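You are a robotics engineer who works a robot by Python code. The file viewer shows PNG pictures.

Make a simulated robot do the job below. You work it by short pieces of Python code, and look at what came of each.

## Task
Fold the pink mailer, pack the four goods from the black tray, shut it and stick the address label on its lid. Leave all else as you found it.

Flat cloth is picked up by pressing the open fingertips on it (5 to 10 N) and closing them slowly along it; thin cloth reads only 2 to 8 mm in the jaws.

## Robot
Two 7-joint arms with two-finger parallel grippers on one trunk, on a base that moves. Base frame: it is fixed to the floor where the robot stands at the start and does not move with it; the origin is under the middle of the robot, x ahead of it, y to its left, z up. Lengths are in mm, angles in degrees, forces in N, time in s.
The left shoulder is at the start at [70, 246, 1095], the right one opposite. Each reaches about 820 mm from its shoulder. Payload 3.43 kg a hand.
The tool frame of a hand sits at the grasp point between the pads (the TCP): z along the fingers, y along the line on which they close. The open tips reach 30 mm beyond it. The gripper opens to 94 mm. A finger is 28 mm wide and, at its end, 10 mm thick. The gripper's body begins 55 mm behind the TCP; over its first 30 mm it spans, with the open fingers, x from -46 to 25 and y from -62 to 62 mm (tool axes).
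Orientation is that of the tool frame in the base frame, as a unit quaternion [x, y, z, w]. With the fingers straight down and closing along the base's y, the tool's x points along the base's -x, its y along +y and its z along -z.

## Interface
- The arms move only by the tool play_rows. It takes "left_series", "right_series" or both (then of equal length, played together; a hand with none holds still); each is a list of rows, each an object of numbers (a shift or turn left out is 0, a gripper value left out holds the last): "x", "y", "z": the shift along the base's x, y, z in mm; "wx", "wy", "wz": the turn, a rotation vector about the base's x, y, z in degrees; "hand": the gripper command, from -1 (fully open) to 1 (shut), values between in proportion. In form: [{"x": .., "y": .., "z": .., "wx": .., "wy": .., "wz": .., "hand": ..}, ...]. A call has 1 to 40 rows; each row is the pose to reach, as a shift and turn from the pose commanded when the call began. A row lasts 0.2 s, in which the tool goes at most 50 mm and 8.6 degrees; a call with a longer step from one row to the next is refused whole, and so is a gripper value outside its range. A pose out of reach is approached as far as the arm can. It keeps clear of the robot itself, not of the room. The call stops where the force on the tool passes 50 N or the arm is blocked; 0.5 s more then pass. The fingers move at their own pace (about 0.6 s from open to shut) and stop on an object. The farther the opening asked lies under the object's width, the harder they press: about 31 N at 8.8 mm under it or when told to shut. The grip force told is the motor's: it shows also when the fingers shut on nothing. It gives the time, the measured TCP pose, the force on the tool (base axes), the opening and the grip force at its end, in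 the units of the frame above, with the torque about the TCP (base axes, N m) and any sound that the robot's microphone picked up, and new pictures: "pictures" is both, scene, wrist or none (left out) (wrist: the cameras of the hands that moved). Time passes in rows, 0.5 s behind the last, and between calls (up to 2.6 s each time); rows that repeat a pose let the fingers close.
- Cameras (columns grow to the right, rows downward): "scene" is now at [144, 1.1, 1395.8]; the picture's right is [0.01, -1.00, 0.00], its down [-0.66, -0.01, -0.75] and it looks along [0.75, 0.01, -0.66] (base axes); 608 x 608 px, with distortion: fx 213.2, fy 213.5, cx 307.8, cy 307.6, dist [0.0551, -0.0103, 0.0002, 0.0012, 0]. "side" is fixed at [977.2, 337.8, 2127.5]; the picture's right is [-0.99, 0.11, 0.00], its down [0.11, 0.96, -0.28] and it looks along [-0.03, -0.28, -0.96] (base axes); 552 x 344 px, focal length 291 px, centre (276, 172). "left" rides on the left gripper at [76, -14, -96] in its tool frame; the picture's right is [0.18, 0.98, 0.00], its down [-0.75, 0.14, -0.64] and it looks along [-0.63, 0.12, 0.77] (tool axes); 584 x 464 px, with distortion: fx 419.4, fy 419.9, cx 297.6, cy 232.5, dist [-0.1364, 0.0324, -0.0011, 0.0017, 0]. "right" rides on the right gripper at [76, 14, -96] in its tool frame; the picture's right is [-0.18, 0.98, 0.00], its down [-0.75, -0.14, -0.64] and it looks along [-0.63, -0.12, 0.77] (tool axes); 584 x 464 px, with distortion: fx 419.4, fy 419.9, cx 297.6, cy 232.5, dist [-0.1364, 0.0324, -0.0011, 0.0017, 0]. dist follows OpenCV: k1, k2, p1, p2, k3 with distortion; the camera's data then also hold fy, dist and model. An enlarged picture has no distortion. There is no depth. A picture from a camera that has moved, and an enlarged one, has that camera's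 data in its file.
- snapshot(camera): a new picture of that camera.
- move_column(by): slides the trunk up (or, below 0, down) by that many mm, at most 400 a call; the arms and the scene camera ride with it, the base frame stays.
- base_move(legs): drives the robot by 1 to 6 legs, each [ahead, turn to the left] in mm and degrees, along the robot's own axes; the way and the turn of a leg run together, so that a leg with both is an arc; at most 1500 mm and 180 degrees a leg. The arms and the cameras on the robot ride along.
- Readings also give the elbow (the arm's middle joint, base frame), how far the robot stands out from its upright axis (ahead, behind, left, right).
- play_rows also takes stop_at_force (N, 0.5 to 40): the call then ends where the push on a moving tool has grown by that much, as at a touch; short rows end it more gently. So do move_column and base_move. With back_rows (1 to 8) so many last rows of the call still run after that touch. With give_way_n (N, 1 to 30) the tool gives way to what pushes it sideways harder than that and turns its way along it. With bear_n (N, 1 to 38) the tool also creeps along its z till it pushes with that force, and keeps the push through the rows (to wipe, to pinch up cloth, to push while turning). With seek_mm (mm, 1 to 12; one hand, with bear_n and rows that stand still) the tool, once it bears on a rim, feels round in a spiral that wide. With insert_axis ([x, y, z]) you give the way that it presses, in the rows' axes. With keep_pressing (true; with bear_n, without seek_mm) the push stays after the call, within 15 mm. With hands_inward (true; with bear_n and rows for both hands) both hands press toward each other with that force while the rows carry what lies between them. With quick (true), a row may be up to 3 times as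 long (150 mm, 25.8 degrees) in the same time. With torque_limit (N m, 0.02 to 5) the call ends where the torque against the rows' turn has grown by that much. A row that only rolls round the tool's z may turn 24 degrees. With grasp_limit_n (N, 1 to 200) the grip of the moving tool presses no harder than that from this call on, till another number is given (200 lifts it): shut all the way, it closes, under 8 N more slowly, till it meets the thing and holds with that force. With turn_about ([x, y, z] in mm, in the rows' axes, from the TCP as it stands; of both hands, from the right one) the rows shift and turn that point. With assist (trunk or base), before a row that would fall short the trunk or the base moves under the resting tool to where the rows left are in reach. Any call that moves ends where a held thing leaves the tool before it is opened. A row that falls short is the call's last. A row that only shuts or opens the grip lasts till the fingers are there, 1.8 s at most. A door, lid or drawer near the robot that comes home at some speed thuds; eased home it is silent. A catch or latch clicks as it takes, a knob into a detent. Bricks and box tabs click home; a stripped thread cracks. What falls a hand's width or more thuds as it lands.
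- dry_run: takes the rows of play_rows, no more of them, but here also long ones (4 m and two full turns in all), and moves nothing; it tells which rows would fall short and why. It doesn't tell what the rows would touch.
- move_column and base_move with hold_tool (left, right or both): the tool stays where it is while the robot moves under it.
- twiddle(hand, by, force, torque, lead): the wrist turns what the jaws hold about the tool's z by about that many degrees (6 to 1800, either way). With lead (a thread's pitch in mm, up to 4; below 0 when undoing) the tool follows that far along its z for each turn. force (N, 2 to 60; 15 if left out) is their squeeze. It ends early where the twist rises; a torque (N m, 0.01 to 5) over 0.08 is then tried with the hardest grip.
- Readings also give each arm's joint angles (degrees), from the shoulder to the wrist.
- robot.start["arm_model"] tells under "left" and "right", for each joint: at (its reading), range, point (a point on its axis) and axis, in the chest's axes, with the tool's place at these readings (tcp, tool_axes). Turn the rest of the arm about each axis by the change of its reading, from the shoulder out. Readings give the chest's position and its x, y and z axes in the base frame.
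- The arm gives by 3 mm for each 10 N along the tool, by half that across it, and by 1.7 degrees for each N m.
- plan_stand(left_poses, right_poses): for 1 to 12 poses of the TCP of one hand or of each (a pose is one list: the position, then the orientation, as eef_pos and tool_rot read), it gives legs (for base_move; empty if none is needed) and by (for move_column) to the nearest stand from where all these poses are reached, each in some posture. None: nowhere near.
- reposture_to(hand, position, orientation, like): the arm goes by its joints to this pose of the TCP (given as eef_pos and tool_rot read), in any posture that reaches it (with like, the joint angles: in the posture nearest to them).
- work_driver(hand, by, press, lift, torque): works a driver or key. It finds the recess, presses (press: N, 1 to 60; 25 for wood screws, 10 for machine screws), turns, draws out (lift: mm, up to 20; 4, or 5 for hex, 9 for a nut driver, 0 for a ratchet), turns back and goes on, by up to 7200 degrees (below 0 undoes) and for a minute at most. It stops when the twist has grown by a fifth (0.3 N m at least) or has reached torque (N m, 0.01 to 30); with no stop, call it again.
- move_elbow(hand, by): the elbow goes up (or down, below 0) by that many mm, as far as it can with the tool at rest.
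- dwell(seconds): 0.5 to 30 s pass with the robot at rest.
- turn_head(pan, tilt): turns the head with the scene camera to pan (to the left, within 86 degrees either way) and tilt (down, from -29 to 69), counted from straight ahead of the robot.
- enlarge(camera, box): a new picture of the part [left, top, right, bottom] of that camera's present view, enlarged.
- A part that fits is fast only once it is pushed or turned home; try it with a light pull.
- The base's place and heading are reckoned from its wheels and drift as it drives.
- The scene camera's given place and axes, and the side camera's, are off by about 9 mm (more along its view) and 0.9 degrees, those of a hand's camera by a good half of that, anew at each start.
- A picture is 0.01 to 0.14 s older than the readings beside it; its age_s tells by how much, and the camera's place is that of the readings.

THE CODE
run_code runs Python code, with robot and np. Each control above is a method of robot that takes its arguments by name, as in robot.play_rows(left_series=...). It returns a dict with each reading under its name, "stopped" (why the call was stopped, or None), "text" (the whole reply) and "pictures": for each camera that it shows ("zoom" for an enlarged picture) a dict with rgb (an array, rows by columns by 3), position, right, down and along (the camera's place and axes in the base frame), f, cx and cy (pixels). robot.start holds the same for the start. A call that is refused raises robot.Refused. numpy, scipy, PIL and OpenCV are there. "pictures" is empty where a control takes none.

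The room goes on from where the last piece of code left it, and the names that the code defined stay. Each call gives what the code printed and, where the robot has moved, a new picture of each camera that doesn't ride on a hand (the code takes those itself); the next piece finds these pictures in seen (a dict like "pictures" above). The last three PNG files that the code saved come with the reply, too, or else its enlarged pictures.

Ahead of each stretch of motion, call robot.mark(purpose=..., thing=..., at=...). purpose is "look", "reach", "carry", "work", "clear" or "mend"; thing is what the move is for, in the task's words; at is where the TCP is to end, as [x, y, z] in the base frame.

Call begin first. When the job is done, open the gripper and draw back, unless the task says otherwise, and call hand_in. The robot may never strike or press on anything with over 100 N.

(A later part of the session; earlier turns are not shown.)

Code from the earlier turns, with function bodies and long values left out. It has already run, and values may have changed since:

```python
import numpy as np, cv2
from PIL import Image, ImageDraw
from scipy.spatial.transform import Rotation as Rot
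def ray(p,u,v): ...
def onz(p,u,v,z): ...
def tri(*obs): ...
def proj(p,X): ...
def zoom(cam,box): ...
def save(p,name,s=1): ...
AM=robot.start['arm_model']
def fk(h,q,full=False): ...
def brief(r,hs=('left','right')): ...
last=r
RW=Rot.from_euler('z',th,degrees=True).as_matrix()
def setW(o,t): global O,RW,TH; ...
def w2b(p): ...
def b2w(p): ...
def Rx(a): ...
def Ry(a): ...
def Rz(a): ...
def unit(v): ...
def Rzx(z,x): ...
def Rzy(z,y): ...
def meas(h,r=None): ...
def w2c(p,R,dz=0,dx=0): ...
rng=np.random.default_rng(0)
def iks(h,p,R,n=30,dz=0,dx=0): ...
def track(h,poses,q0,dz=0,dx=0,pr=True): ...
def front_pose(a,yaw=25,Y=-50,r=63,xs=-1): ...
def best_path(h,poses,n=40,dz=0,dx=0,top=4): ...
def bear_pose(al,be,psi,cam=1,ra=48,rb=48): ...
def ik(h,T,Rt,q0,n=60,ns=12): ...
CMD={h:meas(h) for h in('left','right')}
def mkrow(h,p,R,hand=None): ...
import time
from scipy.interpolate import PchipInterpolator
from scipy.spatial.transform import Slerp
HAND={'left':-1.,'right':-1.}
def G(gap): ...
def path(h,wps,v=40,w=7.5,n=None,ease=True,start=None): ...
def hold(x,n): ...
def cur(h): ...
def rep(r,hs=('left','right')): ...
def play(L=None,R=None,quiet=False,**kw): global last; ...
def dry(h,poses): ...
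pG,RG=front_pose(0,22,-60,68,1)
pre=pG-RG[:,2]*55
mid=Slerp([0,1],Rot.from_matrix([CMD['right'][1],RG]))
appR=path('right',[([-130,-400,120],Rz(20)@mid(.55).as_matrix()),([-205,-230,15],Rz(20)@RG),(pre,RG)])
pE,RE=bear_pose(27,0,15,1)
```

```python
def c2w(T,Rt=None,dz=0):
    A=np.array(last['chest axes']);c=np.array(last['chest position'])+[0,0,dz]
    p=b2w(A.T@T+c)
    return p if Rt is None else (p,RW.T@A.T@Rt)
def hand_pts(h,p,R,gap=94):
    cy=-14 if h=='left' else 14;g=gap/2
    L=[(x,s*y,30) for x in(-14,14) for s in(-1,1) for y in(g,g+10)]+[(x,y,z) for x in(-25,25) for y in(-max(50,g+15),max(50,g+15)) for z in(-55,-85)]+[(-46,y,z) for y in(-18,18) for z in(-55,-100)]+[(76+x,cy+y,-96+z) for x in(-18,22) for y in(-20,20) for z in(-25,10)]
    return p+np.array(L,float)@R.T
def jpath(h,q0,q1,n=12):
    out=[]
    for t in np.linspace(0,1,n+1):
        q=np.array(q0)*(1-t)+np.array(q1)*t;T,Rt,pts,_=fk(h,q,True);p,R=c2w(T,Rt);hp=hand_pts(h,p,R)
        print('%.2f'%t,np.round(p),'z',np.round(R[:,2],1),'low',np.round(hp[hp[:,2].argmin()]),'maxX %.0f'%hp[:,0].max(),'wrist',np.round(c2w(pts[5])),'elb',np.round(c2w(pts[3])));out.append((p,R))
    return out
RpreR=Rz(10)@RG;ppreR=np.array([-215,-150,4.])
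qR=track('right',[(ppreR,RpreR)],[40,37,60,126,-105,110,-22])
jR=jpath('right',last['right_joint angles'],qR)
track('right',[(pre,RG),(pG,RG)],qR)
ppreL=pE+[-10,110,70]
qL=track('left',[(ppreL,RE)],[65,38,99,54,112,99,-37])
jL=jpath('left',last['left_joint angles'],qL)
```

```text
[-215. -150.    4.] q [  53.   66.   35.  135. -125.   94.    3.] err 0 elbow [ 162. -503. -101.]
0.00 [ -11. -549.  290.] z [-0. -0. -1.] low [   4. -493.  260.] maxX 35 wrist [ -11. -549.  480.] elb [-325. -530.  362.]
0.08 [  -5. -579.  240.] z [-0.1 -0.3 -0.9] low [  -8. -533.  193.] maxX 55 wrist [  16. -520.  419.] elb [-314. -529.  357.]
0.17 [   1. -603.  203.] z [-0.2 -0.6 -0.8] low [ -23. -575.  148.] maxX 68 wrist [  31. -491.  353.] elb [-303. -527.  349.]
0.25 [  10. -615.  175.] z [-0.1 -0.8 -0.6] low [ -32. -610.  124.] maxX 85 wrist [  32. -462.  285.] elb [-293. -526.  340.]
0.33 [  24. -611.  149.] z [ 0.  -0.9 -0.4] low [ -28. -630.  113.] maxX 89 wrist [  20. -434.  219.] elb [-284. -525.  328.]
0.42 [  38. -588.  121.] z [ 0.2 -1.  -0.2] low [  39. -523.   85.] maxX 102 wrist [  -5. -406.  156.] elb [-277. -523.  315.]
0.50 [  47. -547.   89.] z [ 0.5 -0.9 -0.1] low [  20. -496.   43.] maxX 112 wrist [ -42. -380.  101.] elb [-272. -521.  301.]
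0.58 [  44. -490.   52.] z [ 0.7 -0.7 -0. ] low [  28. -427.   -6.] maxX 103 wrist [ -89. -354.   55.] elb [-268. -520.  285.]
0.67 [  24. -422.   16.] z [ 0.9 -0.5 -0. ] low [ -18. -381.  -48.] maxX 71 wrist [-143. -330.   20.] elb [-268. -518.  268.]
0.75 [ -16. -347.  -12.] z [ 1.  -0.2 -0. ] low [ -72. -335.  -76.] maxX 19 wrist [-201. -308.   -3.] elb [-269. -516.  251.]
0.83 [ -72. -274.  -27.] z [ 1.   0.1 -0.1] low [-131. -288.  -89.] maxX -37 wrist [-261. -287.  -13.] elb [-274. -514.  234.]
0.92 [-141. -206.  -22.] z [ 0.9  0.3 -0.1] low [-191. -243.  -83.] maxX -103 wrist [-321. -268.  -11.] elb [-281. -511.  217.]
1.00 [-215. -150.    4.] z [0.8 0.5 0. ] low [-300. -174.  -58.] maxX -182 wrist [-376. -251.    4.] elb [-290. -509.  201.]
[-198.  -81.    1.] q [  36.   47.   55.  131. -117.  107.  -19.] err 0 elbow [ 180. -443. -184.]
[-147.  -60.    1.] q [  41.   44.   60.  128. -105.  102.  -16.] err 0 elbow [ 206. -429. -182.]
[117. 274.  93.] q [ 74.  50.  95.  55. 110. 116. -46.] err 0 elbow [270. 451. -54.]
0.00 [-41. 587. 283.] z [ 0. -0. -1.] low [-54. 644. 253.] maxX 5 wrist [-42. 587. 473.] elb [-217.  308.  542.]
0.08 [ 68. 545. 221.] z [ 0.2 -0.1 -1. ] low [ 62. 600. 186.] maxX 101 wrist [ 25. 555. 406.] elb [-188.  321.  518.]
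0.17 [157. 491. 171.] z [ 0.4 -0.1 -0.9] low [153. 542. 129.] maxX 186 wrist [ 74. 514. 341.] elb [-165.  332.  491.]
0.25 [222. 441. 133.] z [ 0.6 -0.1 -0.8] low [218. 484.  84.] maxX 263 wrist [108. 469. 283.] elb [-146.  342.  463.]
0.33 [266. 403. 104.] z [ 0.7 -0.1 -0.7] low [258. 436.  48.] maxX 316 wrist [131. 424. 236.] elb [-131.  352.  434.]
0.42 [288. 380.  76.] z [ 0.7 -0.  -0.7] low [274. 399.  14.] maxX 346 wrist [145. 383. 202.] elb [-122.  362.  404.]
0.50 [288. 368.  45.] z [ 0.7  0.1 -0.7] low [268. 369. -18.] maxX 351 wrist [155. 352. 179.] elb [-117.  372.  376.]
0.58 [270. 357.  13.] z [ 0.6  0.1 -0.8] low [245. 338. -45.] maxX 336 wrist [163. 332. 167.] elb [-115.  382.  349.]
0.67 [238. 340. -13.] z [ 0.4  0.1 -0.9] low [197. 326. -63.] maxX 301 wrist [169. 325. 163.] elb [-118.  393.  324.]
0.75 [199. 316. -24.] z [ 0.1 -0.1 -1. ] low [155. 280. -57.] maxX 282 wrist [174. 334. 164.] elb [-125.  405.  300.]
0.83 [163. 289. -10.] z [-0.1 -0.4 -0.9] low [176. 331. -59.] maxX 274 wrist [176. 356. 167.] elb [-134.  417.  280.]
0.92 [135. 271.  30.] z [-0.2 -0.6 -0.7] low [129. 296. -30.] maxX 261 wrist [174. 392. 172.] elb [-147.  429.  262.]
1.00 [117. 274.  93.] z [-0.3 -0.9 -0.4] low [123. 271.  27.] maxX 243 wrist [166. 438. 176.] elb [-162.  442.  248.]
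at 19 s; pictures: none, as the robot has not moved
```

```python
pG,RG=front_pose(0,22,-55,68,1);pre=pG-RG[:,2]*48
def chk(h,rows,q0=None,every=1):
    q=np.array(last[h+'_joint angles'] if q0 is None else q0,float)
    for i,x in enumerate(rows):
        T,Rt=w2c(x[0],x[1]);q,e,pts=ik(h,T,Rt,q);hp=hand_pts(h,x[0],x[1],47*(1-x[2]) if len(x)>2 else 94)
        if i%every==0 or e>1 or i==len(rows)-1: print(i,np.round(x[0]),'q',np.round(q),'err %.0f'%e,'elb',np.round(c2w(pts[3])),'wr',np.round(c2w(pts[5])),'low',np.round(hp[hp[:,2].argmin()]))
    return q
appR=path('right',[([-20,-200,200],Ry(65)@RG,-1),([-90,-70,110],Ry(35)@RG,G(70)),([-178,-62,40],Ry(12)@RG,G(44)),(pre+[0,0,0],RG,G(40))])
dry('right',appR+[(pG,RG)])
chk('right',appR,every=2)
ppreL=np.array([50,330,200.])
qL=track('left',[(ppreL,RE)],[65,38,99,54,112,99,-37])
jL=jpath('left',last['left_joint angles'],qL,8)
```

```text
right 24 rows: right hand would fall short: row 5, 6, 7, 8, 9, 10, 11, 12, 13, 14, 15, 16, 17, 18, 19, 20, 21, 22, 23, 24 (row 5: joint 3, 7 at its end (1 is at the shoulder); short by 6.0 mm and 1.0 degrees; another posture of the arm reaches the last pose; with assist the robot looks for a place from which the rows are in reach)
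0 [ -11. -536.  290.] q [142.  79.  60.  85.  41. 145. 131.] err 0 elb [-323. -531.  354.] wr [ -11. -541.  480.] low [ -29. -591.  259.]
2 [ -11. -481.  286.] q [128.  82.  76.  93.  48. 142. 156.] err 0 elb [-323. -533.  339.] wr [ -16. -503.  474.] low [ -14. -535.  249.]
4 [ -12. -425.  275.] q [ 90.  83. 116. 102.  55. 137. 170.] err 43 elb [-320. -535.  315.] wr [ -26. -464.  461.] low [ -26. -473.  233.]
5 [ -12. -397.  269.] q [ 71.  82. 135. 106.  58. 132. 170.] err 92 elb [-318. -535.  302.] wr [ -32. -444.  452.] low [ -32. -441.  224.]
6 [ -13. -368.  261.] q [ 67.  82. 138. 111.  64. 124. 170.] err 146 elb [-321. -536.  300.] wr [ -39. -422.  441.] low [ -37. -408.  214.]
7 [ -14. -340.  252.] q [ 72.  84. 131. 116.  71. 114. 170.] err 199 elb [-326. -537.  303.] wr [ -47. -400.  430.] low [ -42. -374.  203.]
8 [ -15. -312.  243.] q [ 79.  85. 122. 120.  76. 104. 170.] err 250 elb [-329. -537.  307.] wr [ -55. -376.  417.] low [ -46. -340.  192.]
9 [ -16. -284.  233.] q [ 83.  85. 116. 125.  77.  96. 170.] err 300 elb [-328. -537.  308.] wr [ -65. -352.  403.] low [ -50. -306.  181.]
10 [ -17. -255.  222.] q [ 83.  84. 114. 129.  77.  89. 170.] err 350 elb [-323. -536.  306.] wr [ -74. -326.  389.] low [ -53. -271.  169.]
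11 [ -18. -227.  211.] q [ 78.  82. 116. 133.  73.  85. 170.] err 401 elb [-313. -534.  301.] wr [ -84. -299.  374.] low [ -56. -236.  157.]
12 [ -20. -199.  199.] q [ 62.  76. 131. 137.  63.  85. 170.] err 447 elb [-294. -528.  278.] wr [ -95. -271.  359.] low [ -57. -200.  145.]
13 [ -27. -166.  185.] q [-15.  78. 145. 142.  87.  56. 170.] err 478 elb [-378. -522.  199.] wr [-199. -253.  109.] low [ -55. -167.  128.]
14 [ -41. -129.  165.] q [ -3. 145. 145. 142. 162.   3. 170.] err 350 elb [-344. -431.  527.] wr [-171. -401.  241.] low [ -60. -131.  107.]
15 [-59. -97. 143.] q [ -4. 145. 145. 142. 162. -11. 170.] err 394 elb [-340. -431.  527.] wr [-172. -401.  238.] low [-70. -98.  85.]
16 [-80. -75. 121.] q [ -2. 145. 145. 142. 162. -25. 170.] err 442 elb [-350. -431.  528.] wr [-169. -401.  247.] low [-83. -76.  64.]
17 [-102.  -68.   99.] q [-30.  23. 144. 142. 162. -71. 134.] err 147 elb [-491. -349.   53.] wr [-242. -131.  110.] low [-96. -70.  46.]
18 [-134.  -65.   78.] q [-34.  39. 137. 142. 156. -56. 155.] err 120 elb [-495. -414.   92.] wr [-299. -142.   75.] low [-120.  -66.   29.]
19 [-164.  -62.   56.] q [-43.  38. 135. 142. 126. -43. 167.] err 65 elb [-529. -410.  112.] wr [-342. -135.   68.] low [-143.  -64.   13.]
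20 [-181.  -62.   34.] q [-54.  31. 141. 142.  90. -29. 170.] err 55 elb [-573. -380.  130.] wr [-355. -133.   65.] low [-231. -106.   -8.]
21 [-190.  -69.   10.] q [-34.  46. 124. 134.  90. -53. 170.] err 130 elb [-488. -439.  111.] wr [-366. -140.   20.] low [-234. -113.  -37.]
22 [-192.  -73.    1.] q [-26.  49. 117. 130.  91. -60. 170.] err 150 elb [-461. -449.  107.] wr [-368. -144.    2.] low [-252.  -70.  -49.]
[ 50. 330. 200.] q [ 82.  70.  98.  76. 109. 123. -40.] err 0 elbow [194. 509. -13.]
0.00 [-41. 587. 283.] z [ 0. -0. -1.] low [-54. 644. 253.] maxX 5 wrist [-42. 587. 473.] elb [-217.  308.  542.]
0.12 [100. 520. 177.] z [ 0.3 -0.1 -0.9] low [ 92. 571. 136.] maxX 128 wrist [ 37. 545. 355.] elb [-181.  338.  505.]
0.25 [192. 450. 109.] z [ 0.6 -0.2 -0.8] low [182. 487.  55.] maxX 238 wrist [ 81. 484. 259.] elb [-158.  365.  463.]
0.38 [237. 407.  63.] z [ 0.7 -0.1 -0.7] low [219. 423.   2.] maxX 296 wrist [103. 422. 198.] elb [-146.  390.  421.]
0.50 [236. 387.  26.] z [ 0.6  0.1 -0.8] low [211. 374. -34.] maxX 299 wrist [116. 377. 173.] elb [-145.  414.  381.]
0.62 [199. 366.   2.] z [ 0.4  0.  -0.9] low [159. 350. -48.] maxX 262 wrist [124. 360. 177.] elb [-155.  438.  346.]
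0.75 [146. 337.  16.] z [ 0.1 -0.2 -1. ] low [171. 384. -23.] maxX 237 wrist [129. 377. 201.] elb [-175.  461.  317.]
0.88 [ 97. 316.  84.] z [-0.1 -0.6 -0.8] low [ 95. 346.  26.] maxX 216 wrist [123. 425. 237.] elb [-202.  483.  298.]
1.00 [ 50. 330. 200.] z [-0.3 -0.9 -0.4] low [ 56. 327. 134.] maxX 176 wrist [ 99. 494. 283.] elb [-237.  503.  288.]
at 19 s; pictures: scene, side
```

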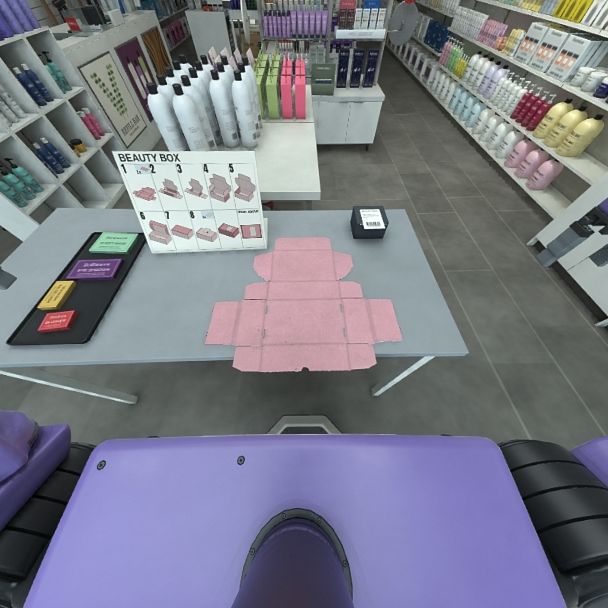

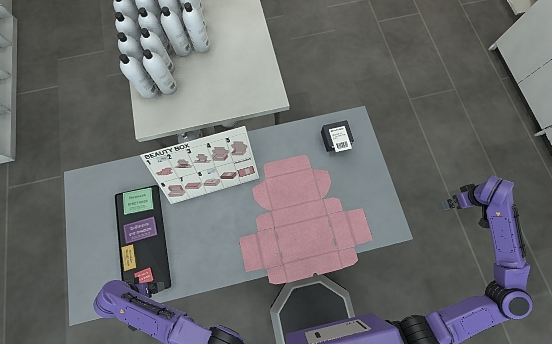

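```python
from scipy.optimize import least_squares
def clear_table(P,m=25):
    # signed clearance to the table slab (and overhanging blank), the card and the dispenser
    P=np.atleast_2d(P)
    d1=np.maximum(P[:,2]-0,np.maximum(np.where(np.abs(P[:,1])<215,-156,-110)-P[:,0],-470-P[:,1]))
    d2=np.maximum.reduce([(305+.45*P[:,2])-P[:,0],130-P[:,1],P[:,1]-600,P[:,2]-290])
    return np.minimum(d1,d2)
def optpath(h,q0,q1,gap=94,m=25,n=16,extra=None,wj=2.):
    q0=np.array(q0,float);q1=np.array(q1,float);lo,hi=np.array(AM[h]['range']).T
    def Qs(x,ts):
        a=q0+(q1-q0)/3+x[:7];b=q0+2*(q1-q0)/3+x[7:];t=ts[:,None]
        return (1-t)**3*q0+3*(1-t)**2*t*a+3*(1-t)*t*t*b+t**3*q1
    def f(x):
        qs=Qs(x,np.linspace(0,1,n+1));ps=[];Rs=[];pen=[]
        for q in qs:
            T,Rt,pts,_=fk(h,q,True);p,R=c2w(T,Rt);ps.append(p);Rs.append(R);hp=hand_pts(h,p,R,gap)
            wr=c2w(pts[5]);pen.append(max(0,m-clear_table(hp).min()));pen.append(max(0,m+50-clear_table(wr).min()))
            pen.append(max(0,extra(hp,wr)) if extra else 0)
        Rs=np.array(Rs)
        return np.r_[np.diff(ps,axis=0).ravel(),(np.diff(Rs,axis=0)*120).ravel(),wj*np.diff(qs,axis=0).ravel(),6*np.array(pen),5*np.maximum(0,lo+12-qs).ravel(),5*np.maximum(0,qs-hi+10).ravel()]
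    x=least_squares(f,np.zeros(14),max_nfev=25,diff_step=None).x
    qs=Qs(x,np.linspace(0,1,25));return [c2w(*fk(h,q)) for q in qs],qs
RpreR=RG;ppreR=pre+[-8,-8,0]
qR=track('right',[(ppreR,RpreR)],[40,37,60,126,-105,110,-22])
wR,qsR=optpath('right',last['right_joint angles'],qR,gap=60,m=14)
appR=path('right',[(p,R,G(94-54*i/24)) for i,(p,R) in enumerate(wR[1:-1])]+[(ppreR,RpreR,G(40))])
print(np.round(qsR[::3]))
dry('right',appR+[(pG,RG)]);chk('right',appR,every=3)
ppreL=pE+[-5,85,45]
qL=track('left',[(ppreL,RE)],[65,38,99,54,112,99,-37])
wL,qsL=optpath('left',last['left_joint angles'],qL,gap=60,m=20)
appL=path('left',[(p,R,G(94-64*i/24)) for i,(p,R) in enumerate(wL[1:-1])]+[(ppreL,RE,G(30))])
print(np.round(qsL[::3]))
seq=[bear_pose(30,0,15,1)]+[bear_pose(30-30*b/120,b,15,1) for b in range(15,121,15)]
dry('left',appL[::2]+seq);chk('left',appL,every=3)
```

```text
[-200.  -81.    1.] q [  36.   47.   54.  131. -117.  107.  -19.] err 0 elbow [ 181. -442. -184.]
[[ 149.   78.   50.   84.   43.  142.  128.]
 [ 135.   72.   57.   99.   23.  149.  114.]
 [ 120.   68.   61.  112.   -6.  153.   97.]
 [ 105.   64.   64.  122.  -37.  154.   77.]
 [  90.   62.   65.  130.  -69.  153.   57.]
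 [  75.   59.   65.  135.  -96.  148.   35.]
 [  61.   56.   63.  136. -116.  139.   15.]
 [  48.   52.   59.  135. -124.  125.   -3.]
 [  36.   47.   54.  131. -117.  107.  -19.]]
right 37 rows: right hand would fall short: row 25, 26, 27, 28, 29, 30, 31, 32, 33, 34, 35, 36, 37 (row 25: joint 3, 7 at its end (1 is at the shoulder); short by 12.0 mm and 174.0 degrees; another posture of the arm reaches the last pose; with assist the robot looks for a place from which the rows are in reach)
0 [  -9. -542.  287.] q [143.  78.  57.  86.  38. 145. 125.] err 0 elb [-320. -530.  359.] wr [  -5. -534.  477.] low [   3. -486.  254.]
3 [  -1. -505.  263.] q [142.  73.  51.  96.  31. 145. 119.] err 0 elb [-301. -521.  375.] wr [  19. -447.  443.] low [  -8. -460.  217.]
6 [   8. -483.  237.] q [142.  67.  44. 104.  26. 140. 117.] err 0 elb [-283. -510.  393.] wr [  25. -376.  393.] low [ -13. -456.  185.]
9 [  21. -464.  215.] q [140.  61.  38. 112.  18. 135. 115.] err 0 elb [-262. -496.  407.] wr [  16. -320.  339.] low [  -9. -459.  162.]
12 [  35. -439.  197.] q [137.  54.  33. 118.   9. 131. 114.] err 0 elb [-238. -477.  419.] wr [  -6. -275.  284.] low [   4. -456.  149.]
15 [  45. -405.  182.] q [134.  45.  28. 124.  -2. 129. 113.] err 0 elb [-209. -448.  432.] wr [ -37. -241.  232.] low [  21. -440.  144.]
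18 [  45. -359.  169.] q [132.  31.  21. 129. -13. 131. 112.] err 0 elb [-172. -395.  449.] wr [ -77. -214.  183.] low [   1. -319.  125.]
21 [  29. -304.  156.] q [128.  10.  15. 133. -19. 139. 110.] err 0 elb [-135. -297.  457.] wr [-125. -193.  138.] low [ -39. -236.  100.]
24 [  -8. -246.  141.] q [123. -17.  12. 136. -19. 151. 106.] err 0 elb [-130. -164.  429.] wr [-180. -178.   97.] low [ -87. -214.   70.]
25 [ -24. -227.  135.] q [121. -21.  12. 136. -27. 162.  93.] err 7 elb [-129. -146.  414.] wr [-197. -175.   86.] low [-105. -208.   61.]
26 [ -41. -209.  127.] q [118. -21.  11. 137. -24. 162.  90.] err 45 elb [-125. -146.  403.] wr [-208. -177.   80.] low [-124. -203.   53.]
27 [ -59. -192.  118.] q [115. -21.  11. 137. -21. 162.  87.] err 84 elb [-120. -146.  390.] wr [-221. -179.   71.] low [-121. -163.   43.]
28 [ -77. -175.  108.] q [111. -21.  11. 137. -16. 162.  84.] err 123 elb [-114. -146.  372.] wr [-238. -179.   62.] low [-141. -158.   31.]
29 [ -95. -159.   96.] q [107. -21.  11. 137. -12. 162.  81.] err 161 elb [-109. -146.  350.] wr [-258. -179.   51.] low [-161. -154.   18.]
30 [-114. -143.   82.] q [101. -21.  11. 137.  -8. 162.  76.] err 196 elb [-106. -147.  326.] wr [-280. -178.   41.] low [-181. -150.    6.]
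31 [-132. -128.   66.] q [ 96. -21.  11. 136.  -5. 162.  71.] err 228 elb [-105. -147.  299.] wr [-304. -177.   31.] low [-201. -146.   -6.]
32 [-151. -113.   49.] q [ 90. -21.  10. 136.  -3. 162.  65.] err 257 elb [-106. -147.  271.] wr [-330. -178.   23.] low [-221. -143.  -19.]
33 [-171.  -99.   30.] q [ 83. -21.   9. 136.  -3. 162.  58.] err 282 elb [-111. -147.  242.] wr [-358. -181.   17.] low [-241. -140.  -31.]
34 [-191.  -86.   10.] q [ 77. -21.   8. 135.  -4. 162.  50.] err 302 elb [-119. -148.  214.] wr [-386. -186.   14.] low [-261. -137.  -44.]
35 [-200.  -81.    1.] q [ 74. -21.   7. 135.  -5. 162.  47.] err 309 elb [-123. -148.  202.] wr [-398. -189.   14.] low [-288.  -90.  -49.]
[122. 249.  68.] q [ 72.  47.  95.  54. 111. 111. -45.] err 0 elbow [279. 438. -66.]
[[152.   9. -57.  84.  45. -87. -35.]
 [158.   8. -49. 104.  52. -57. -35.]
 [160.  14. -38. 114.  61. -28. -37.]
 [157.  23. -23. 116.  71.   1. -40.]
 [148.  33.  -4. 111.  81.  28. -43.]
 [135.  43.  17. 100.  91.  53. -47.]
 [118.  50.  41.  86.  99.  76. -49.]
 [ 97.  52.  67.  70. 106.  96. -48.]
 [ 72.  47.  95.  54. 111. 111. -45.]]
left 25 rows: every row is in reach
0 [-38. 580. 275.] q [148.   5. -61.  87.  54. -87. -39.] err 0 elb [-201.  292.  536.] wr [-47. 582. 465.] low [-52. 636. 244.]
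3 [ -9. 538. 224.] q [144.  -2. -61. 103.  77. -74. -43.] err 0 elb [-182.  256.  527.] wr [-68. 547. 404.] low [-28. 584. 184.]
6 [ 30. 500. 174.] q [145.  -3. -51. 113.  91. -54. -44.] err 0 elb [-184.  248.  528.] wr [-65. 498. 338.] low [  8. 533. 127.]
9 [ 69. 461. 125.] q [147.   3. -34. 116. 100. -25. -46.] err 0 elb [-188.  270.  530.] wr [-36. 436. 281.] low [ 45. 479.  75.]
12 [ 95. 416.  85.] q [147.  17. -15. 112.  95.   8. -40.] err 0 elb [-191.  331.  516.] wr [  7. 376. 249.] low [ 70. 417.  37.]
15 [105. 373.  63.] q [141.  32.   4. 104.  99.  37. -47.] err 0 elb [-185.  390.  476.] wr [ 50. 339. 242.] low [ 81. 357.  21.]
18 [109. 336.  58.] q [131.  43.  23.  95. 100.  60. -48.] err 0 elb [-179.  429.  423.] wr [ 90. 330. 247.] low [ 73. 331.  24.]
21 [112. 307.  64.] q [117.  49.  41.  84. 103.  77. -49.] err 0 elb [-171.  446.  375.] wr [124. 346. 250.] low [124. 334.  27.]
24 [116. 285.  75.] q [104.  51.  57.  73. 110.  91. -50.] err 0 elb [-162.  447.  335.] wr [151. 374. 240.] low [114. 301.  33.]
27 [122. 266.  78.] q [ 90.  50.  71.  62. 116. 102. -49.] err 0 elb [-153.  440.  293.] wr [168. 401. 203.] low [107. 267.  37.]
30 [122. 249.  68.] q [ 78.  47.  83.  54. 120. 109. -47.] err 0 elb [-149.  429.  251.] wr [171. 413. 151.] low [128. 232.  31.]
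at 19 s; pictures: scene, side
```

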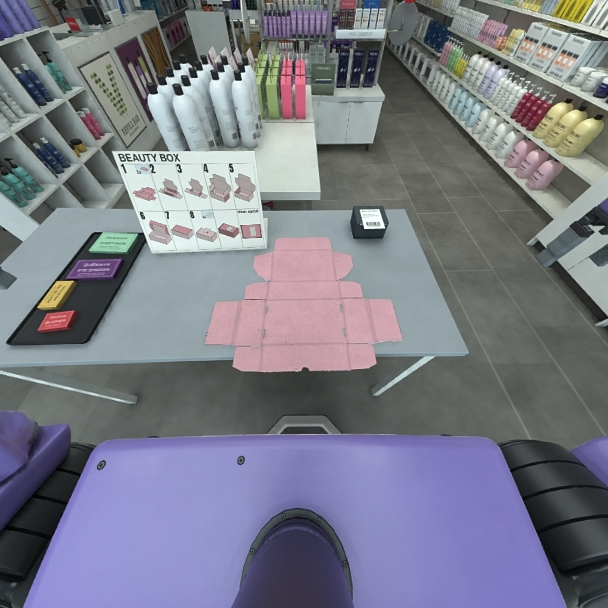

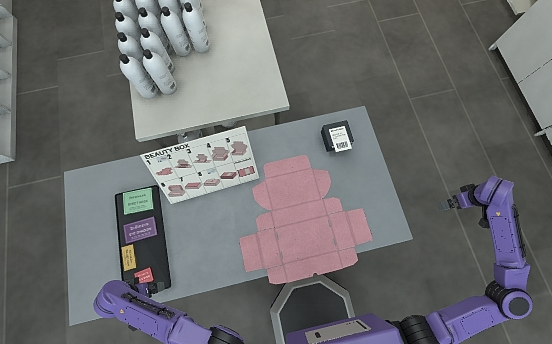

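```python
for i in (17,18,19):
    print(i,np.round(qsR[i]));_=jpath('right',last['right_joint angles'],qsR[i],6)
```

```text
17 [  65.   57.   64.  136. -111.  142.   22.]
0.00 [ -11. -549.  290.] z [-0. -0. -1.] low [   4. -493.  260.] maxX 35 wrist [ -11. -549.  480.] elb [-325. -530.  362.]
0.17 [   4. -569.  239.] z [-0.1 -0.5 -0.9] low [ -10. -533.  185.] maxX 66 wrist [  29. -475.  402.] elb [-300. -525.  360.]
0.33 [  29. -562.  209.] z [-0.1 -0.8 -0.5] low [ -10. -560.  155.] maxX 98 wrist [  39. -402.  312.] elb [-274. -518.  348.]
0.50 [  57. -513.  182.] z [ 0.2 -1.  -0.2] low [  38. -452.  146.] maxX 121 wrist [  15. -333.  223.] elb [-250. -511.  326.]
0.67 [  67. -427.  152.] z [ 0.6 -0.8  0. ] low [  24. -336.  104.] maxX 132 wrist [ -39. -270.  150.] elb [-232. -502.  295.]
0.83 [  40. -322.  130.] z [ 0.8 -0.6  0.2] low [ -34. -268.   66.] maxX 99 wrist [-115. -216.  101.] elb [-222. -493.  257.]
1.00 [ -24. -227.  134.] z [ 0.9 -0.3  0.3] low [-106. -208.   61.] maxX 26 wrist [-199. -173.   84.] elb [-224. -482.  215.]
18 [  61.   56.   63.  136. -116.  139.   15.]
0.00 [ -11. -549.  290.] z [-0. -0. -1.] low [   4. -493.  260.] maxX 35 wrist [ -11. -549.  480.] elb [-325. -530.  362.]
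0.17 [   5. -572.  235.] z [-0.1 -0.5 -0.8] low [ -11. -537.  181.] maxX 68 wrist [  31. -474.  396.] elb [-299. -524.  359.]
0.33 [  32. -564.  203.] z [-0.  -0.9 -0.5] low [ -10. -566.  152.] maxX 101 wrist [  40. -400.  299.] elb [-271. -518.  345.]
0.50 [  61. -510.  172.] z [ 0.3 -0.9 -0.2] low [  35. -452.  134.] maxX 126 wrist [  11. -329.  205.] elb [-247. -510.  321.]
0.67 [  68. -414.  138.] z [ 0.6 -0.8  0. ] low [  14. -332.   84.] maxX 132 wrist [ -50. -265.  129.] elb [-230. -501.  287.]
0.83 [  31. -302.  115.] z [ 0.9 -0.5  0.2] low [ -50. -262.   49.] maxX 87 wrist [-133. -211.   82.] elb [-222. -490.  246.]
1.00 [ -45. -205.  125.] z [ 0.9 -0.2  0.3] low [-102. -158.   46.] maxX 3 wrist [-223. -169.   70.] elb [-228. -478.  200.]
19 [  56.   55.   62.  136. -120.  135.    9.]
0.00 [ -11. -549.  290.] z [-0. -0. -1.] low [   4. -493.  260.] maxX 35 wrist [ -11. -549.  480.] elb [-325. -530.  362.]
0.17 [   6. -574.  231.] z [-0.1 -0.5 -0.8] low [ -12. -541.  177.] maxX 69 wrist [  33. -473.  390.] elb [-297. -524.  358.]
0.33 [  35. -565.  196.] z [-0.  -0.9 -0.5] low [  -9. -572.  147.] maxX 103 wrist [  40. -398.  286.] elb [-269. -517.  343.]
0.50 [  65. -506.  161.] z [ 0.3 -0.9 -0.1] low [  32. -452.  122.] maxX 129 wrist [   7. -327.  187.] elb [-244. -509.  316.]
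0.67 [  67. -402.  121.] z [ 0.7 -0.7  0.1] low [   3. -329.   65.] maxX 131 wrist [ -61. -262.  108.] elb [-228. -499.  279.]
0.83 [  20. -282.   97.] z [ 0.9 -0.4  0.2] low [ -33. -220.   26.] maxX 72 wrist [-151. -207.   63.] elb [-223. -488.  234.]
1.00 [ -67. -184.  114.] z [ 0.9 -0.1  0.3] low [-126. -152.   29.] maxX -20 wrist [-247. -165.   57.] elb [-233. -475.  186.]
at 19 s; pictures: none, as the robot has not moved
```

```python
def repost(h,p,R,like=None):
    global last
    kw={} if like is None else dict(like=[float(x) for x in like])
    r=robot.reposture_to(hand=h,position=w2b(p).tolist(),orientation=Rot.from_matrix(RW@R).as_quat().tolist(),**kw)
    last=r;CMD[h]=meas(h,r) if r['stopped'] else (np.array(p,float),R);rep(r);return r
def mark(purpose,thing,p): robot.mark(purpose=purpose,thing=thing,at=[round(float(x),1) for x in w2b(p)])
mark('reach','pink mailer: front wall',pG)
r=repost('right',*wR[17],like=qsR[17])
appR=path('right',[(p,R,G(94-50*i/6)) for i,(p,R) in enumerate(wR[18:-1])]+[(ppreR,RpreR,G(40))])
dry('right',appR+[(pG,RG)]);chk('right',appR,every=2)
```

```text
Traceback (most recent call last):
  File "code23", line 9, in <module>
    r=repost('right',*wR[17],like=qsR[17])
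  File "code23", line 5, in repost
    r=robot.reposture_to(hand=h,position=w2b(p).tolist(),orientation=Rot.from_matrix(RW@R).as_quat().tolist(),**kw)
Refused: it found no way there; nothing moved
at 19 s; pictures: scene, side
```

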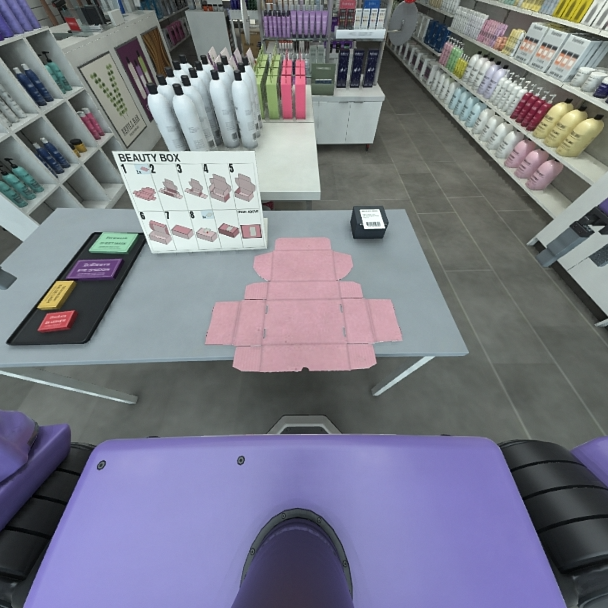

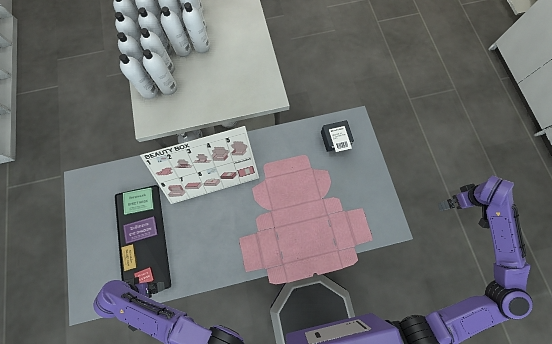

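```python
def sim(h,rows,q0=None):
    q=np.array(last[h+'_joint angles'] if q0 is None else q0,float);qs=[];cl=1e9
    for x in rows:
        T,Rt=w2c(x[0],x[1]);q,e,pts=ik(h,T,Rt,q,n=30,ns=5)
        if e>1.5: return None,len(qs)
        qs.append(q);cl=min(cl,clear_table(hand_pts(h,x[0],x[1],47*(1-x[2]) if len(x)>2 else 94)).min())
    return np.array(qs),cl
lo,hi=np.array(AM['right']['range']).T;found=[];t0=time.time()
while time.time()-t0<45:
    y1=rng.uniform(-60,40);e1=rng.uniform(20,70)
    p1=np.array([rng.uniform(-120,40),rng.uniform(-480,-300),rng.uniform(110,200)])
    R1=Rz(y1)@Ry(e1)@Rzx([1,0,0],[0,1,0])@Rz(rng.uniform(-10,50))
    p2=np.array([rng.uniform(-200,-100),rng.uniform(-260,-100),rng.uniform(50,120)])
    R2=Rz(rng.uniform(-20,35))@Ry(rng.uniform(-10,30))@Rzx([1,0,0],[0,1,0])
    rows=path('right',[(p1,R1,G(75)),(p2,R2,G(50)),(ppreR,RpreR,G(40))])
    qs,cl=sim('right',rows)
    if qs is not None and cl>8: found.append((np.min(np.minimum(qs-lo,hi-qs)),len(rows),cl,rows,qs,(p1,y1,e1,p2)))
found.sort(key=lambda x:-min(x[0],10)+x[1]*.3);print(len(found))
for f in found[:6]:
    print(round(f[0]),f[1],round(f[2]),np.round(f[4][-1]),f[5]);dry('right',f[3]+[(pG,RG)])
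```

```text
0
at 19 s; pictures: none, as the robot has not moved
```

```python
def camgap(h,q):
    T,Rt,pts,_=fk(h,q,True);c=T+Rt@np.array([80,14 if h=='right' else -14,-106.]);a,b=pts[3],pts[5]
    t=np.clip((c-a)@(b-a)/((b-a)@(b-a)),0,1);return np.linalg.norm(c-a-t*(b-a))
for i in (0,6,10,13,15,17,20,22,24):
    print(i,np.round(qsR[i]),'cam-forearm %.0f'%camgap('right',qsR[i]),end=' ');dry('right',[wR[i]])
```

```text
0 [149.  78.  50.  84.  43. 142. 128.] cam-forearm 51 right 1 rows: every row is in reach
6 [120.  68.  61. 112.  -6. 153.  97.] cam-forearm 52 right 1 rows: every row is in reach
10 [100.  63.  65. 125. -48. 154.  70.] cam-forearm 73 right 1 rows: every row is in reach
13 [ 85.  61.  66. 132. -79. 152.  49.] cam-forearm 93 right 1 rows: every row is in reach
15 [ 75.  59.  65. 135. -96. 148.  35.] cam-forearm 105 right 1 rows: every row is in reach
17 [  65.   57.   64.  136. -111.  142.   22.] cam-forearm 114 right 1 rows: right hand would fall short: row 1 (row 1: joint 1, 7 at its end (1 is at the shoulder); short by 282.0 mm and 134.0 degrees; another posture of the arm reaches the last pose; with assist the robot looks for a place from which the rows are in reach)
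20 [  52.   54.   61.  136. -123.  130.    3.] cam-forearm 117 right 1 rows: right hand would fall short: row 1 (row 1: joint 1, 7 at its end (1 is at the shoulder); short by 331.0 mm and 112.0 degrees; another posture of the arm reaches the last pose; with assist the robot looks for a place from which the rows are in reach)
22 [  43.   51.   58.  134. -124.  120.   -9.] cam-forearm 117 right 1 rows: right hand would fall short: row 1 (row 1: joint 1, 7 at its end (1 is at the shoulder); short by 361.0 mm and 93.0 degrees; another posture of the arm reaches the last pose; with assist the robot looks for a place from which the rows are in reach)
24 [  36.   47.   54.  131. -117.  107.  -19.] cam-forearm 117 right 1 rows: right hand would fall short: row 1 (row 1: joint 1, 2, 7 at its end (1 is at the shoulder); short by 338.0 mm and 63.0 degrees; another posture of the arm reaches the last pose; with assist the robot looks for a place from which the rows are in reach)
at 19 s; pictures: scene, side
```

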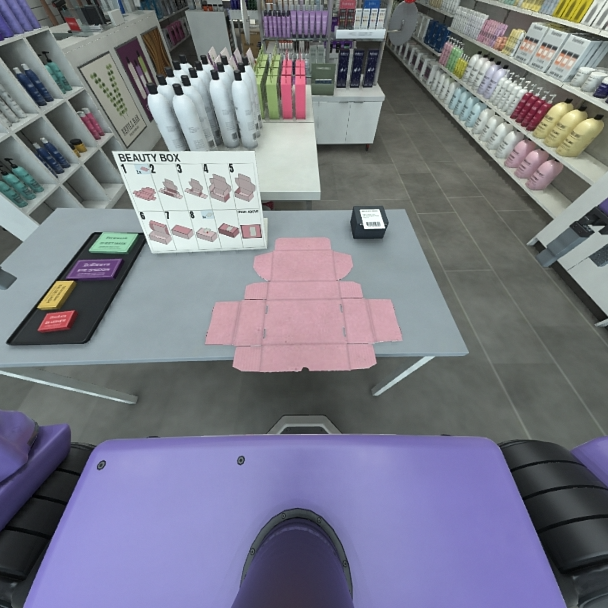

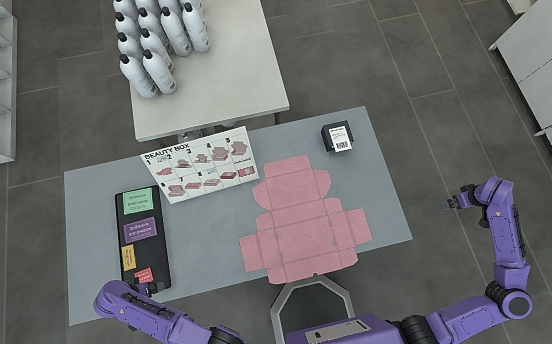

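```python
q0=np.array(last['right_joint angles'])
print([round(camgap('right',q0+(qsR[17]-q0)*t)) for t in np.linspace(0,1,11)])
for i in (6,9,12):
    rows=path('right',[(p,R) for p,R in wR[1:i+1]]);qs,cl=sim('right',rows);q1=qs[-1]
    print(i,np.round(q1),[round(camgap('right',q)) for q in qs[::2]]);print([round(camgap('right',q1+(qsR[17]-q1)*t)) for t in np.linspace(0,1,11)])
    _=jpath('right',q1,qsR[17],4)
```

```text
[51, 53, 59, 67, 76, 85, 93, 100, 106, 110, 114]
6 [139.  61.  38. 112.  18. 135. 115.] [50, 49, 51, 55, 60, 63]
[63, 68, 74, 80, 87, 93, 99, 103, 108, 111, 114]
0.00 [  21. -464.  215.] z [ 0.  -0.8 -0.6] low [ -13. -457.  159.] maxX 83 wrist [  15. -319.  338.] elb [-262. -496.  406.]
0.25 [  53. -442.  175.] z [ 0.3 -0.9 -0.4] low [  13. -474.  134.] maxX 118 wrist [  -8. -275.  242.] elb [-231. -493.  368.]
0.50 [  64. -379.  142.] z [ 0.6 -0.8 -0.1] low [  11. -345.  103.] maxX 127 wrist [ -59. -235.  164.] elb [-212. -489.  320.]
0.75 [  37. -297.  124.] z [ 0.9 -0.5  0.1] low [ -43. -245.   68.] maxX 93 wrist [-126. -201.  110.] elb [-210. -486.  267.]
1.00 [ -24. -227.  134.] z [ 0.9 -0.3  0.3] low [-106. -208.   61.] maxX 26 wrist [-199. -173.   84.] elb [-224. -482.  215.]
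9 [135.  48.  29. 122.   2. 129. 113.] [50, 49, 51, 55, 60, 65, 69, 73]
[73, 77, 81, 86, 91, 96, 101, 105, 108, 111, 114]
0.00 [  42. -418.  187.] z [ 0.4 -0.9 -0.3] low [   7. -449.  141.] maxX 108 wrist [ -25. -252.  250.] elb [-220. -460.  428.]
0.25 [  62. -365.  148.] z [ 0.6 -0.7 -0.2] low [  13. -324.  112.] maxX 125 wrist [ -59. -223.  185.] elb [-195. -466.  373.]
0.50 [  55. -306.  123.] z [ 0.8 -0.6 -0.1] low [  14. -262.   80.] maxX 112 wrist [-103. -201.  137.] elb [-188. -471.  316.]
0.75 [  24. -257.  119.] z [ 0.9 -0.4  0.1] low [ -63. -217.   62.] maxX 74 wrist [-151. -184.  104.] elb [-199. -477.  262.]
1.00 [ -24. -227.  134.] z [ 0.9 -0.3  0.3] low [-106. -208.   61.] maxX 26 wrist [-199. -173.   84.] elb [-224. -482.  215.]
12 [131.  28.  20. 130. -14. 132. 112.] [50, 49, 51, 54, 59, 64, 69, 72, 74, 73, 71]
[71, 75, 79, 84, 90, 95, 100, 104, 108, 111, 114]
0.00 [  44. -349.  167.] z [ 0.7 -0.7 -0. ] low [  -3. -315.  121.] maxX 107 wrist [ -85. -210.  175.] elb [-165. -381.  452.]
0.25 [  44. -275.  116.] z [ 0.9 -0.5 -0.1] low [   1. -231.   76.] maxX 100 wrist [-120. -181.  136.] elb [-147. -409.  381.]
0.50 [  28. -226.  101.] z [ 0.9 -0.3 -0.1] low [ -23. -198.   56.] maxX 76 wrist [-151. -166.  113.] elb [-153. -436.  313.]
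0.75 [   6. -212.  111.] z [ 1.  -0.3  0.1] low [ -86. -183.   55.] maxX 50 wrist [-177. -163.   98.] elb [-181. -460.  255.]
1.00 [ -24. -227.  134.] z [ 0.9 -0.3  0.3] low [-106. -208.   61.] maxX 26 wrist [-199. -173.   84.] elb [-224. -482.  215.]
at 19 s; pictures: none, as the robot has not moved
```

```python
mark('reach','pink mailer: front wall',pG)
r=play(R=path('right',[(p,R,G(94-3*i)) for i,(p,R) in enumerate(wR[1:10])]))
for i in (17,16,15,14,13):
    try:
        r=repost('right',*wR[i],like=qsR[i]);print('via',i);break
    except robot.Refused as e: print(i,e)
via=i
appR=path('right',[(p,R,G(60-20*j/(23-via))) for j,(p,R) in enumerate(wR[via+1:-1])]+[(ppreR,RpreR,G(40))])
dry('right',appR+[(pG,RG)]);chk('right',appR,every=2)
```

```text
t=23.0 stop=None
 left p [-41.8 587.3 283.8] dp [ 0.1  0.1 -0.1] dw [0. 0. 0.] F [-1.2  0.2 -0.3] M [0.01, -0.03, -0.01] gap 93.7 gf 0.0 q [152, 9, -57, 84, 45, -87, -35]
 right p [  41.8 -418.3  187.8] dp [-0.6 -0.3  0.5] dw [-0.4  0.1  0.1] F [-0.9  0.3 -1.2] M [-0.01, 0.0, -0.01] gap 69.6 gf 0.2 q [137, 46, 27, 122, 6, 126, 117]
 right joints allow a turn about the tool's z of: [110.0, -330.0]
17 it found no way there; nothing moved
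16 it found no way there; nothing moved
15 it found no way there; nothing moved
t=25.6 stop=None
 left p [-41.9 587.2 283.7] dp [ 0.   0.  -0.2] dw [0. 0. 0.] F [-0.6 -0.2 -0.1] M [0.04, -0.02, 0.0] gap 93.7 gf 0.2 q [152, 9, -56, 84, 45, -87, -35]
 right p [  26.5 -297.9  155. ] dp [0.3 0.2 0.2] dw [ 0.1 -0.   0. ] F [ 0.1 -0.7  0.2] M [-0.02, 0.01, -0.02] gap 69.6 gf 0.1 q [81, 59, 64, 133, -88, 151, 42]
via 14
right 16 rows: every row is in reach
0 [  21. -289.  153.] q [ 67.  61.  76. 134. -91. 144.  40.] err 0 elb [-233. -493.  233.] wr [-138. -189.  127.] low [ -51. -229.   92.]
2 [  -2. -253.  143.] q [  50.   61.   85.  135. -101.  132.   33.] err 0 elb [-255. -491.  195.] wr [-173. -179.  102.] low [ -81. -216.   73.]
4 [ -33. -218.  131.] q [  40.   60.   86.  136. -110.  124.   25.] err 0 elb [-273. -488.  171.] wr [-209. -171.   78.] low [-115. -205.   56.]
6 [ -66. -185.  114.] q [  33.   59.   85.  136. -117.  117.   17.] err 0 elb [-289. -484.  154.] wr [-247. -165.   57.] low [-129. -160.   38.]
8 [-101. -154.   92.] q [  27.   57.   82.  135. -121.  110.    8.] err 0 elb [-302. -480.  141.] wr [-283. -160.   39.] low [-167. -152.   15.]
10 [-136. -125.   63.] q [  24.   56.   78.  134. -122.  104.   -0.] err 0 elb [-312. -475.  130.] wr [-319. -156.   23.] low [-205. -146.   -9.]
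12 [-172.  -98.   28.] q [  21.   54.   73.  132. -120.   98.   -8.] err 0 elb [-319. -469.  120.] wr [-353. -154.    9.] low [-242. -140.  -32.]
14 [-200.  -81.    1.] q [  21.   52.   69.  130. -117.   94.  -13.] err 0 elb [-321. -464.  114.] wr [-376. -152.    1.] low [-288.  -90.  -49.]
at 26 s; pictures: scene, side
```

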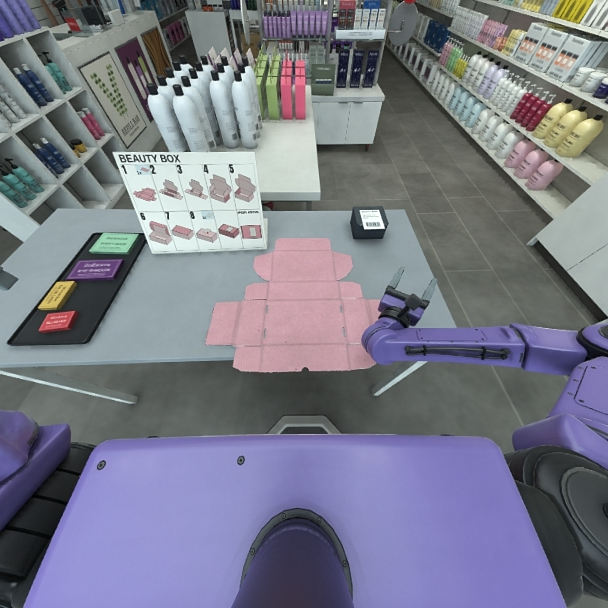

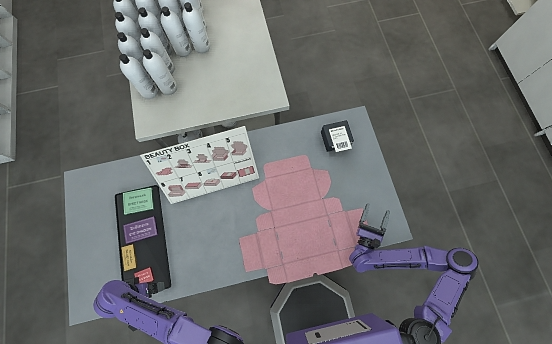

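```python
def finger_lines(h,r=None):
    r=r or last;p=np.array(r[h+'_eef_pos']);R=Rot.from_quat(r[h+'_tool_rot']).as_matrix();g=r[h+'_finger_gap']/2;out=[]
    for s in(-1,1):
        out.append([p+R@np.array(v) for v in[(-14,s*g,-30),(-14,s*g,30),(14,s*g,30),(14,s*g,-30)]])
        out.append([p+R@np.array(v) for v in[(-14,s*g,30),(-14,s*(g+10),30),(14,s*(g+10),30),(14,s*g,30)]])
    return out
def overlay(p,lines,s=2,col=(255,255,0),im=None):
    im=im or Image.fromarray(p['rgb']).resize((int(p['rgb'].shape[1]*s),int(p['rgb'].shape[0]*s)),Image.BICUBIC);d=ImageDraw.Draw(im)
    for l in lines:
        uv=(proj(p,l)+.5)*s;d.line([tuple(x) for x in uv],fill=col,width=1)
    return im
z=zoom('scene',[372,255,452,335]);overlay(z,finger_lines('right')).save('a.png')
z2=zoom('side',[340,195,410,245]);overlay(z2,finger_lines('right')).save('b.png')
w=robot.snapshot(camera='right')['pictures']['right'];overlay(w,finger_lines('right')).save('c.png')
cal=[dict(z=z,z2=z2,w=w,r=last)]
```

```text
at 26 s; pictures: a.png, b.png, c.png
```

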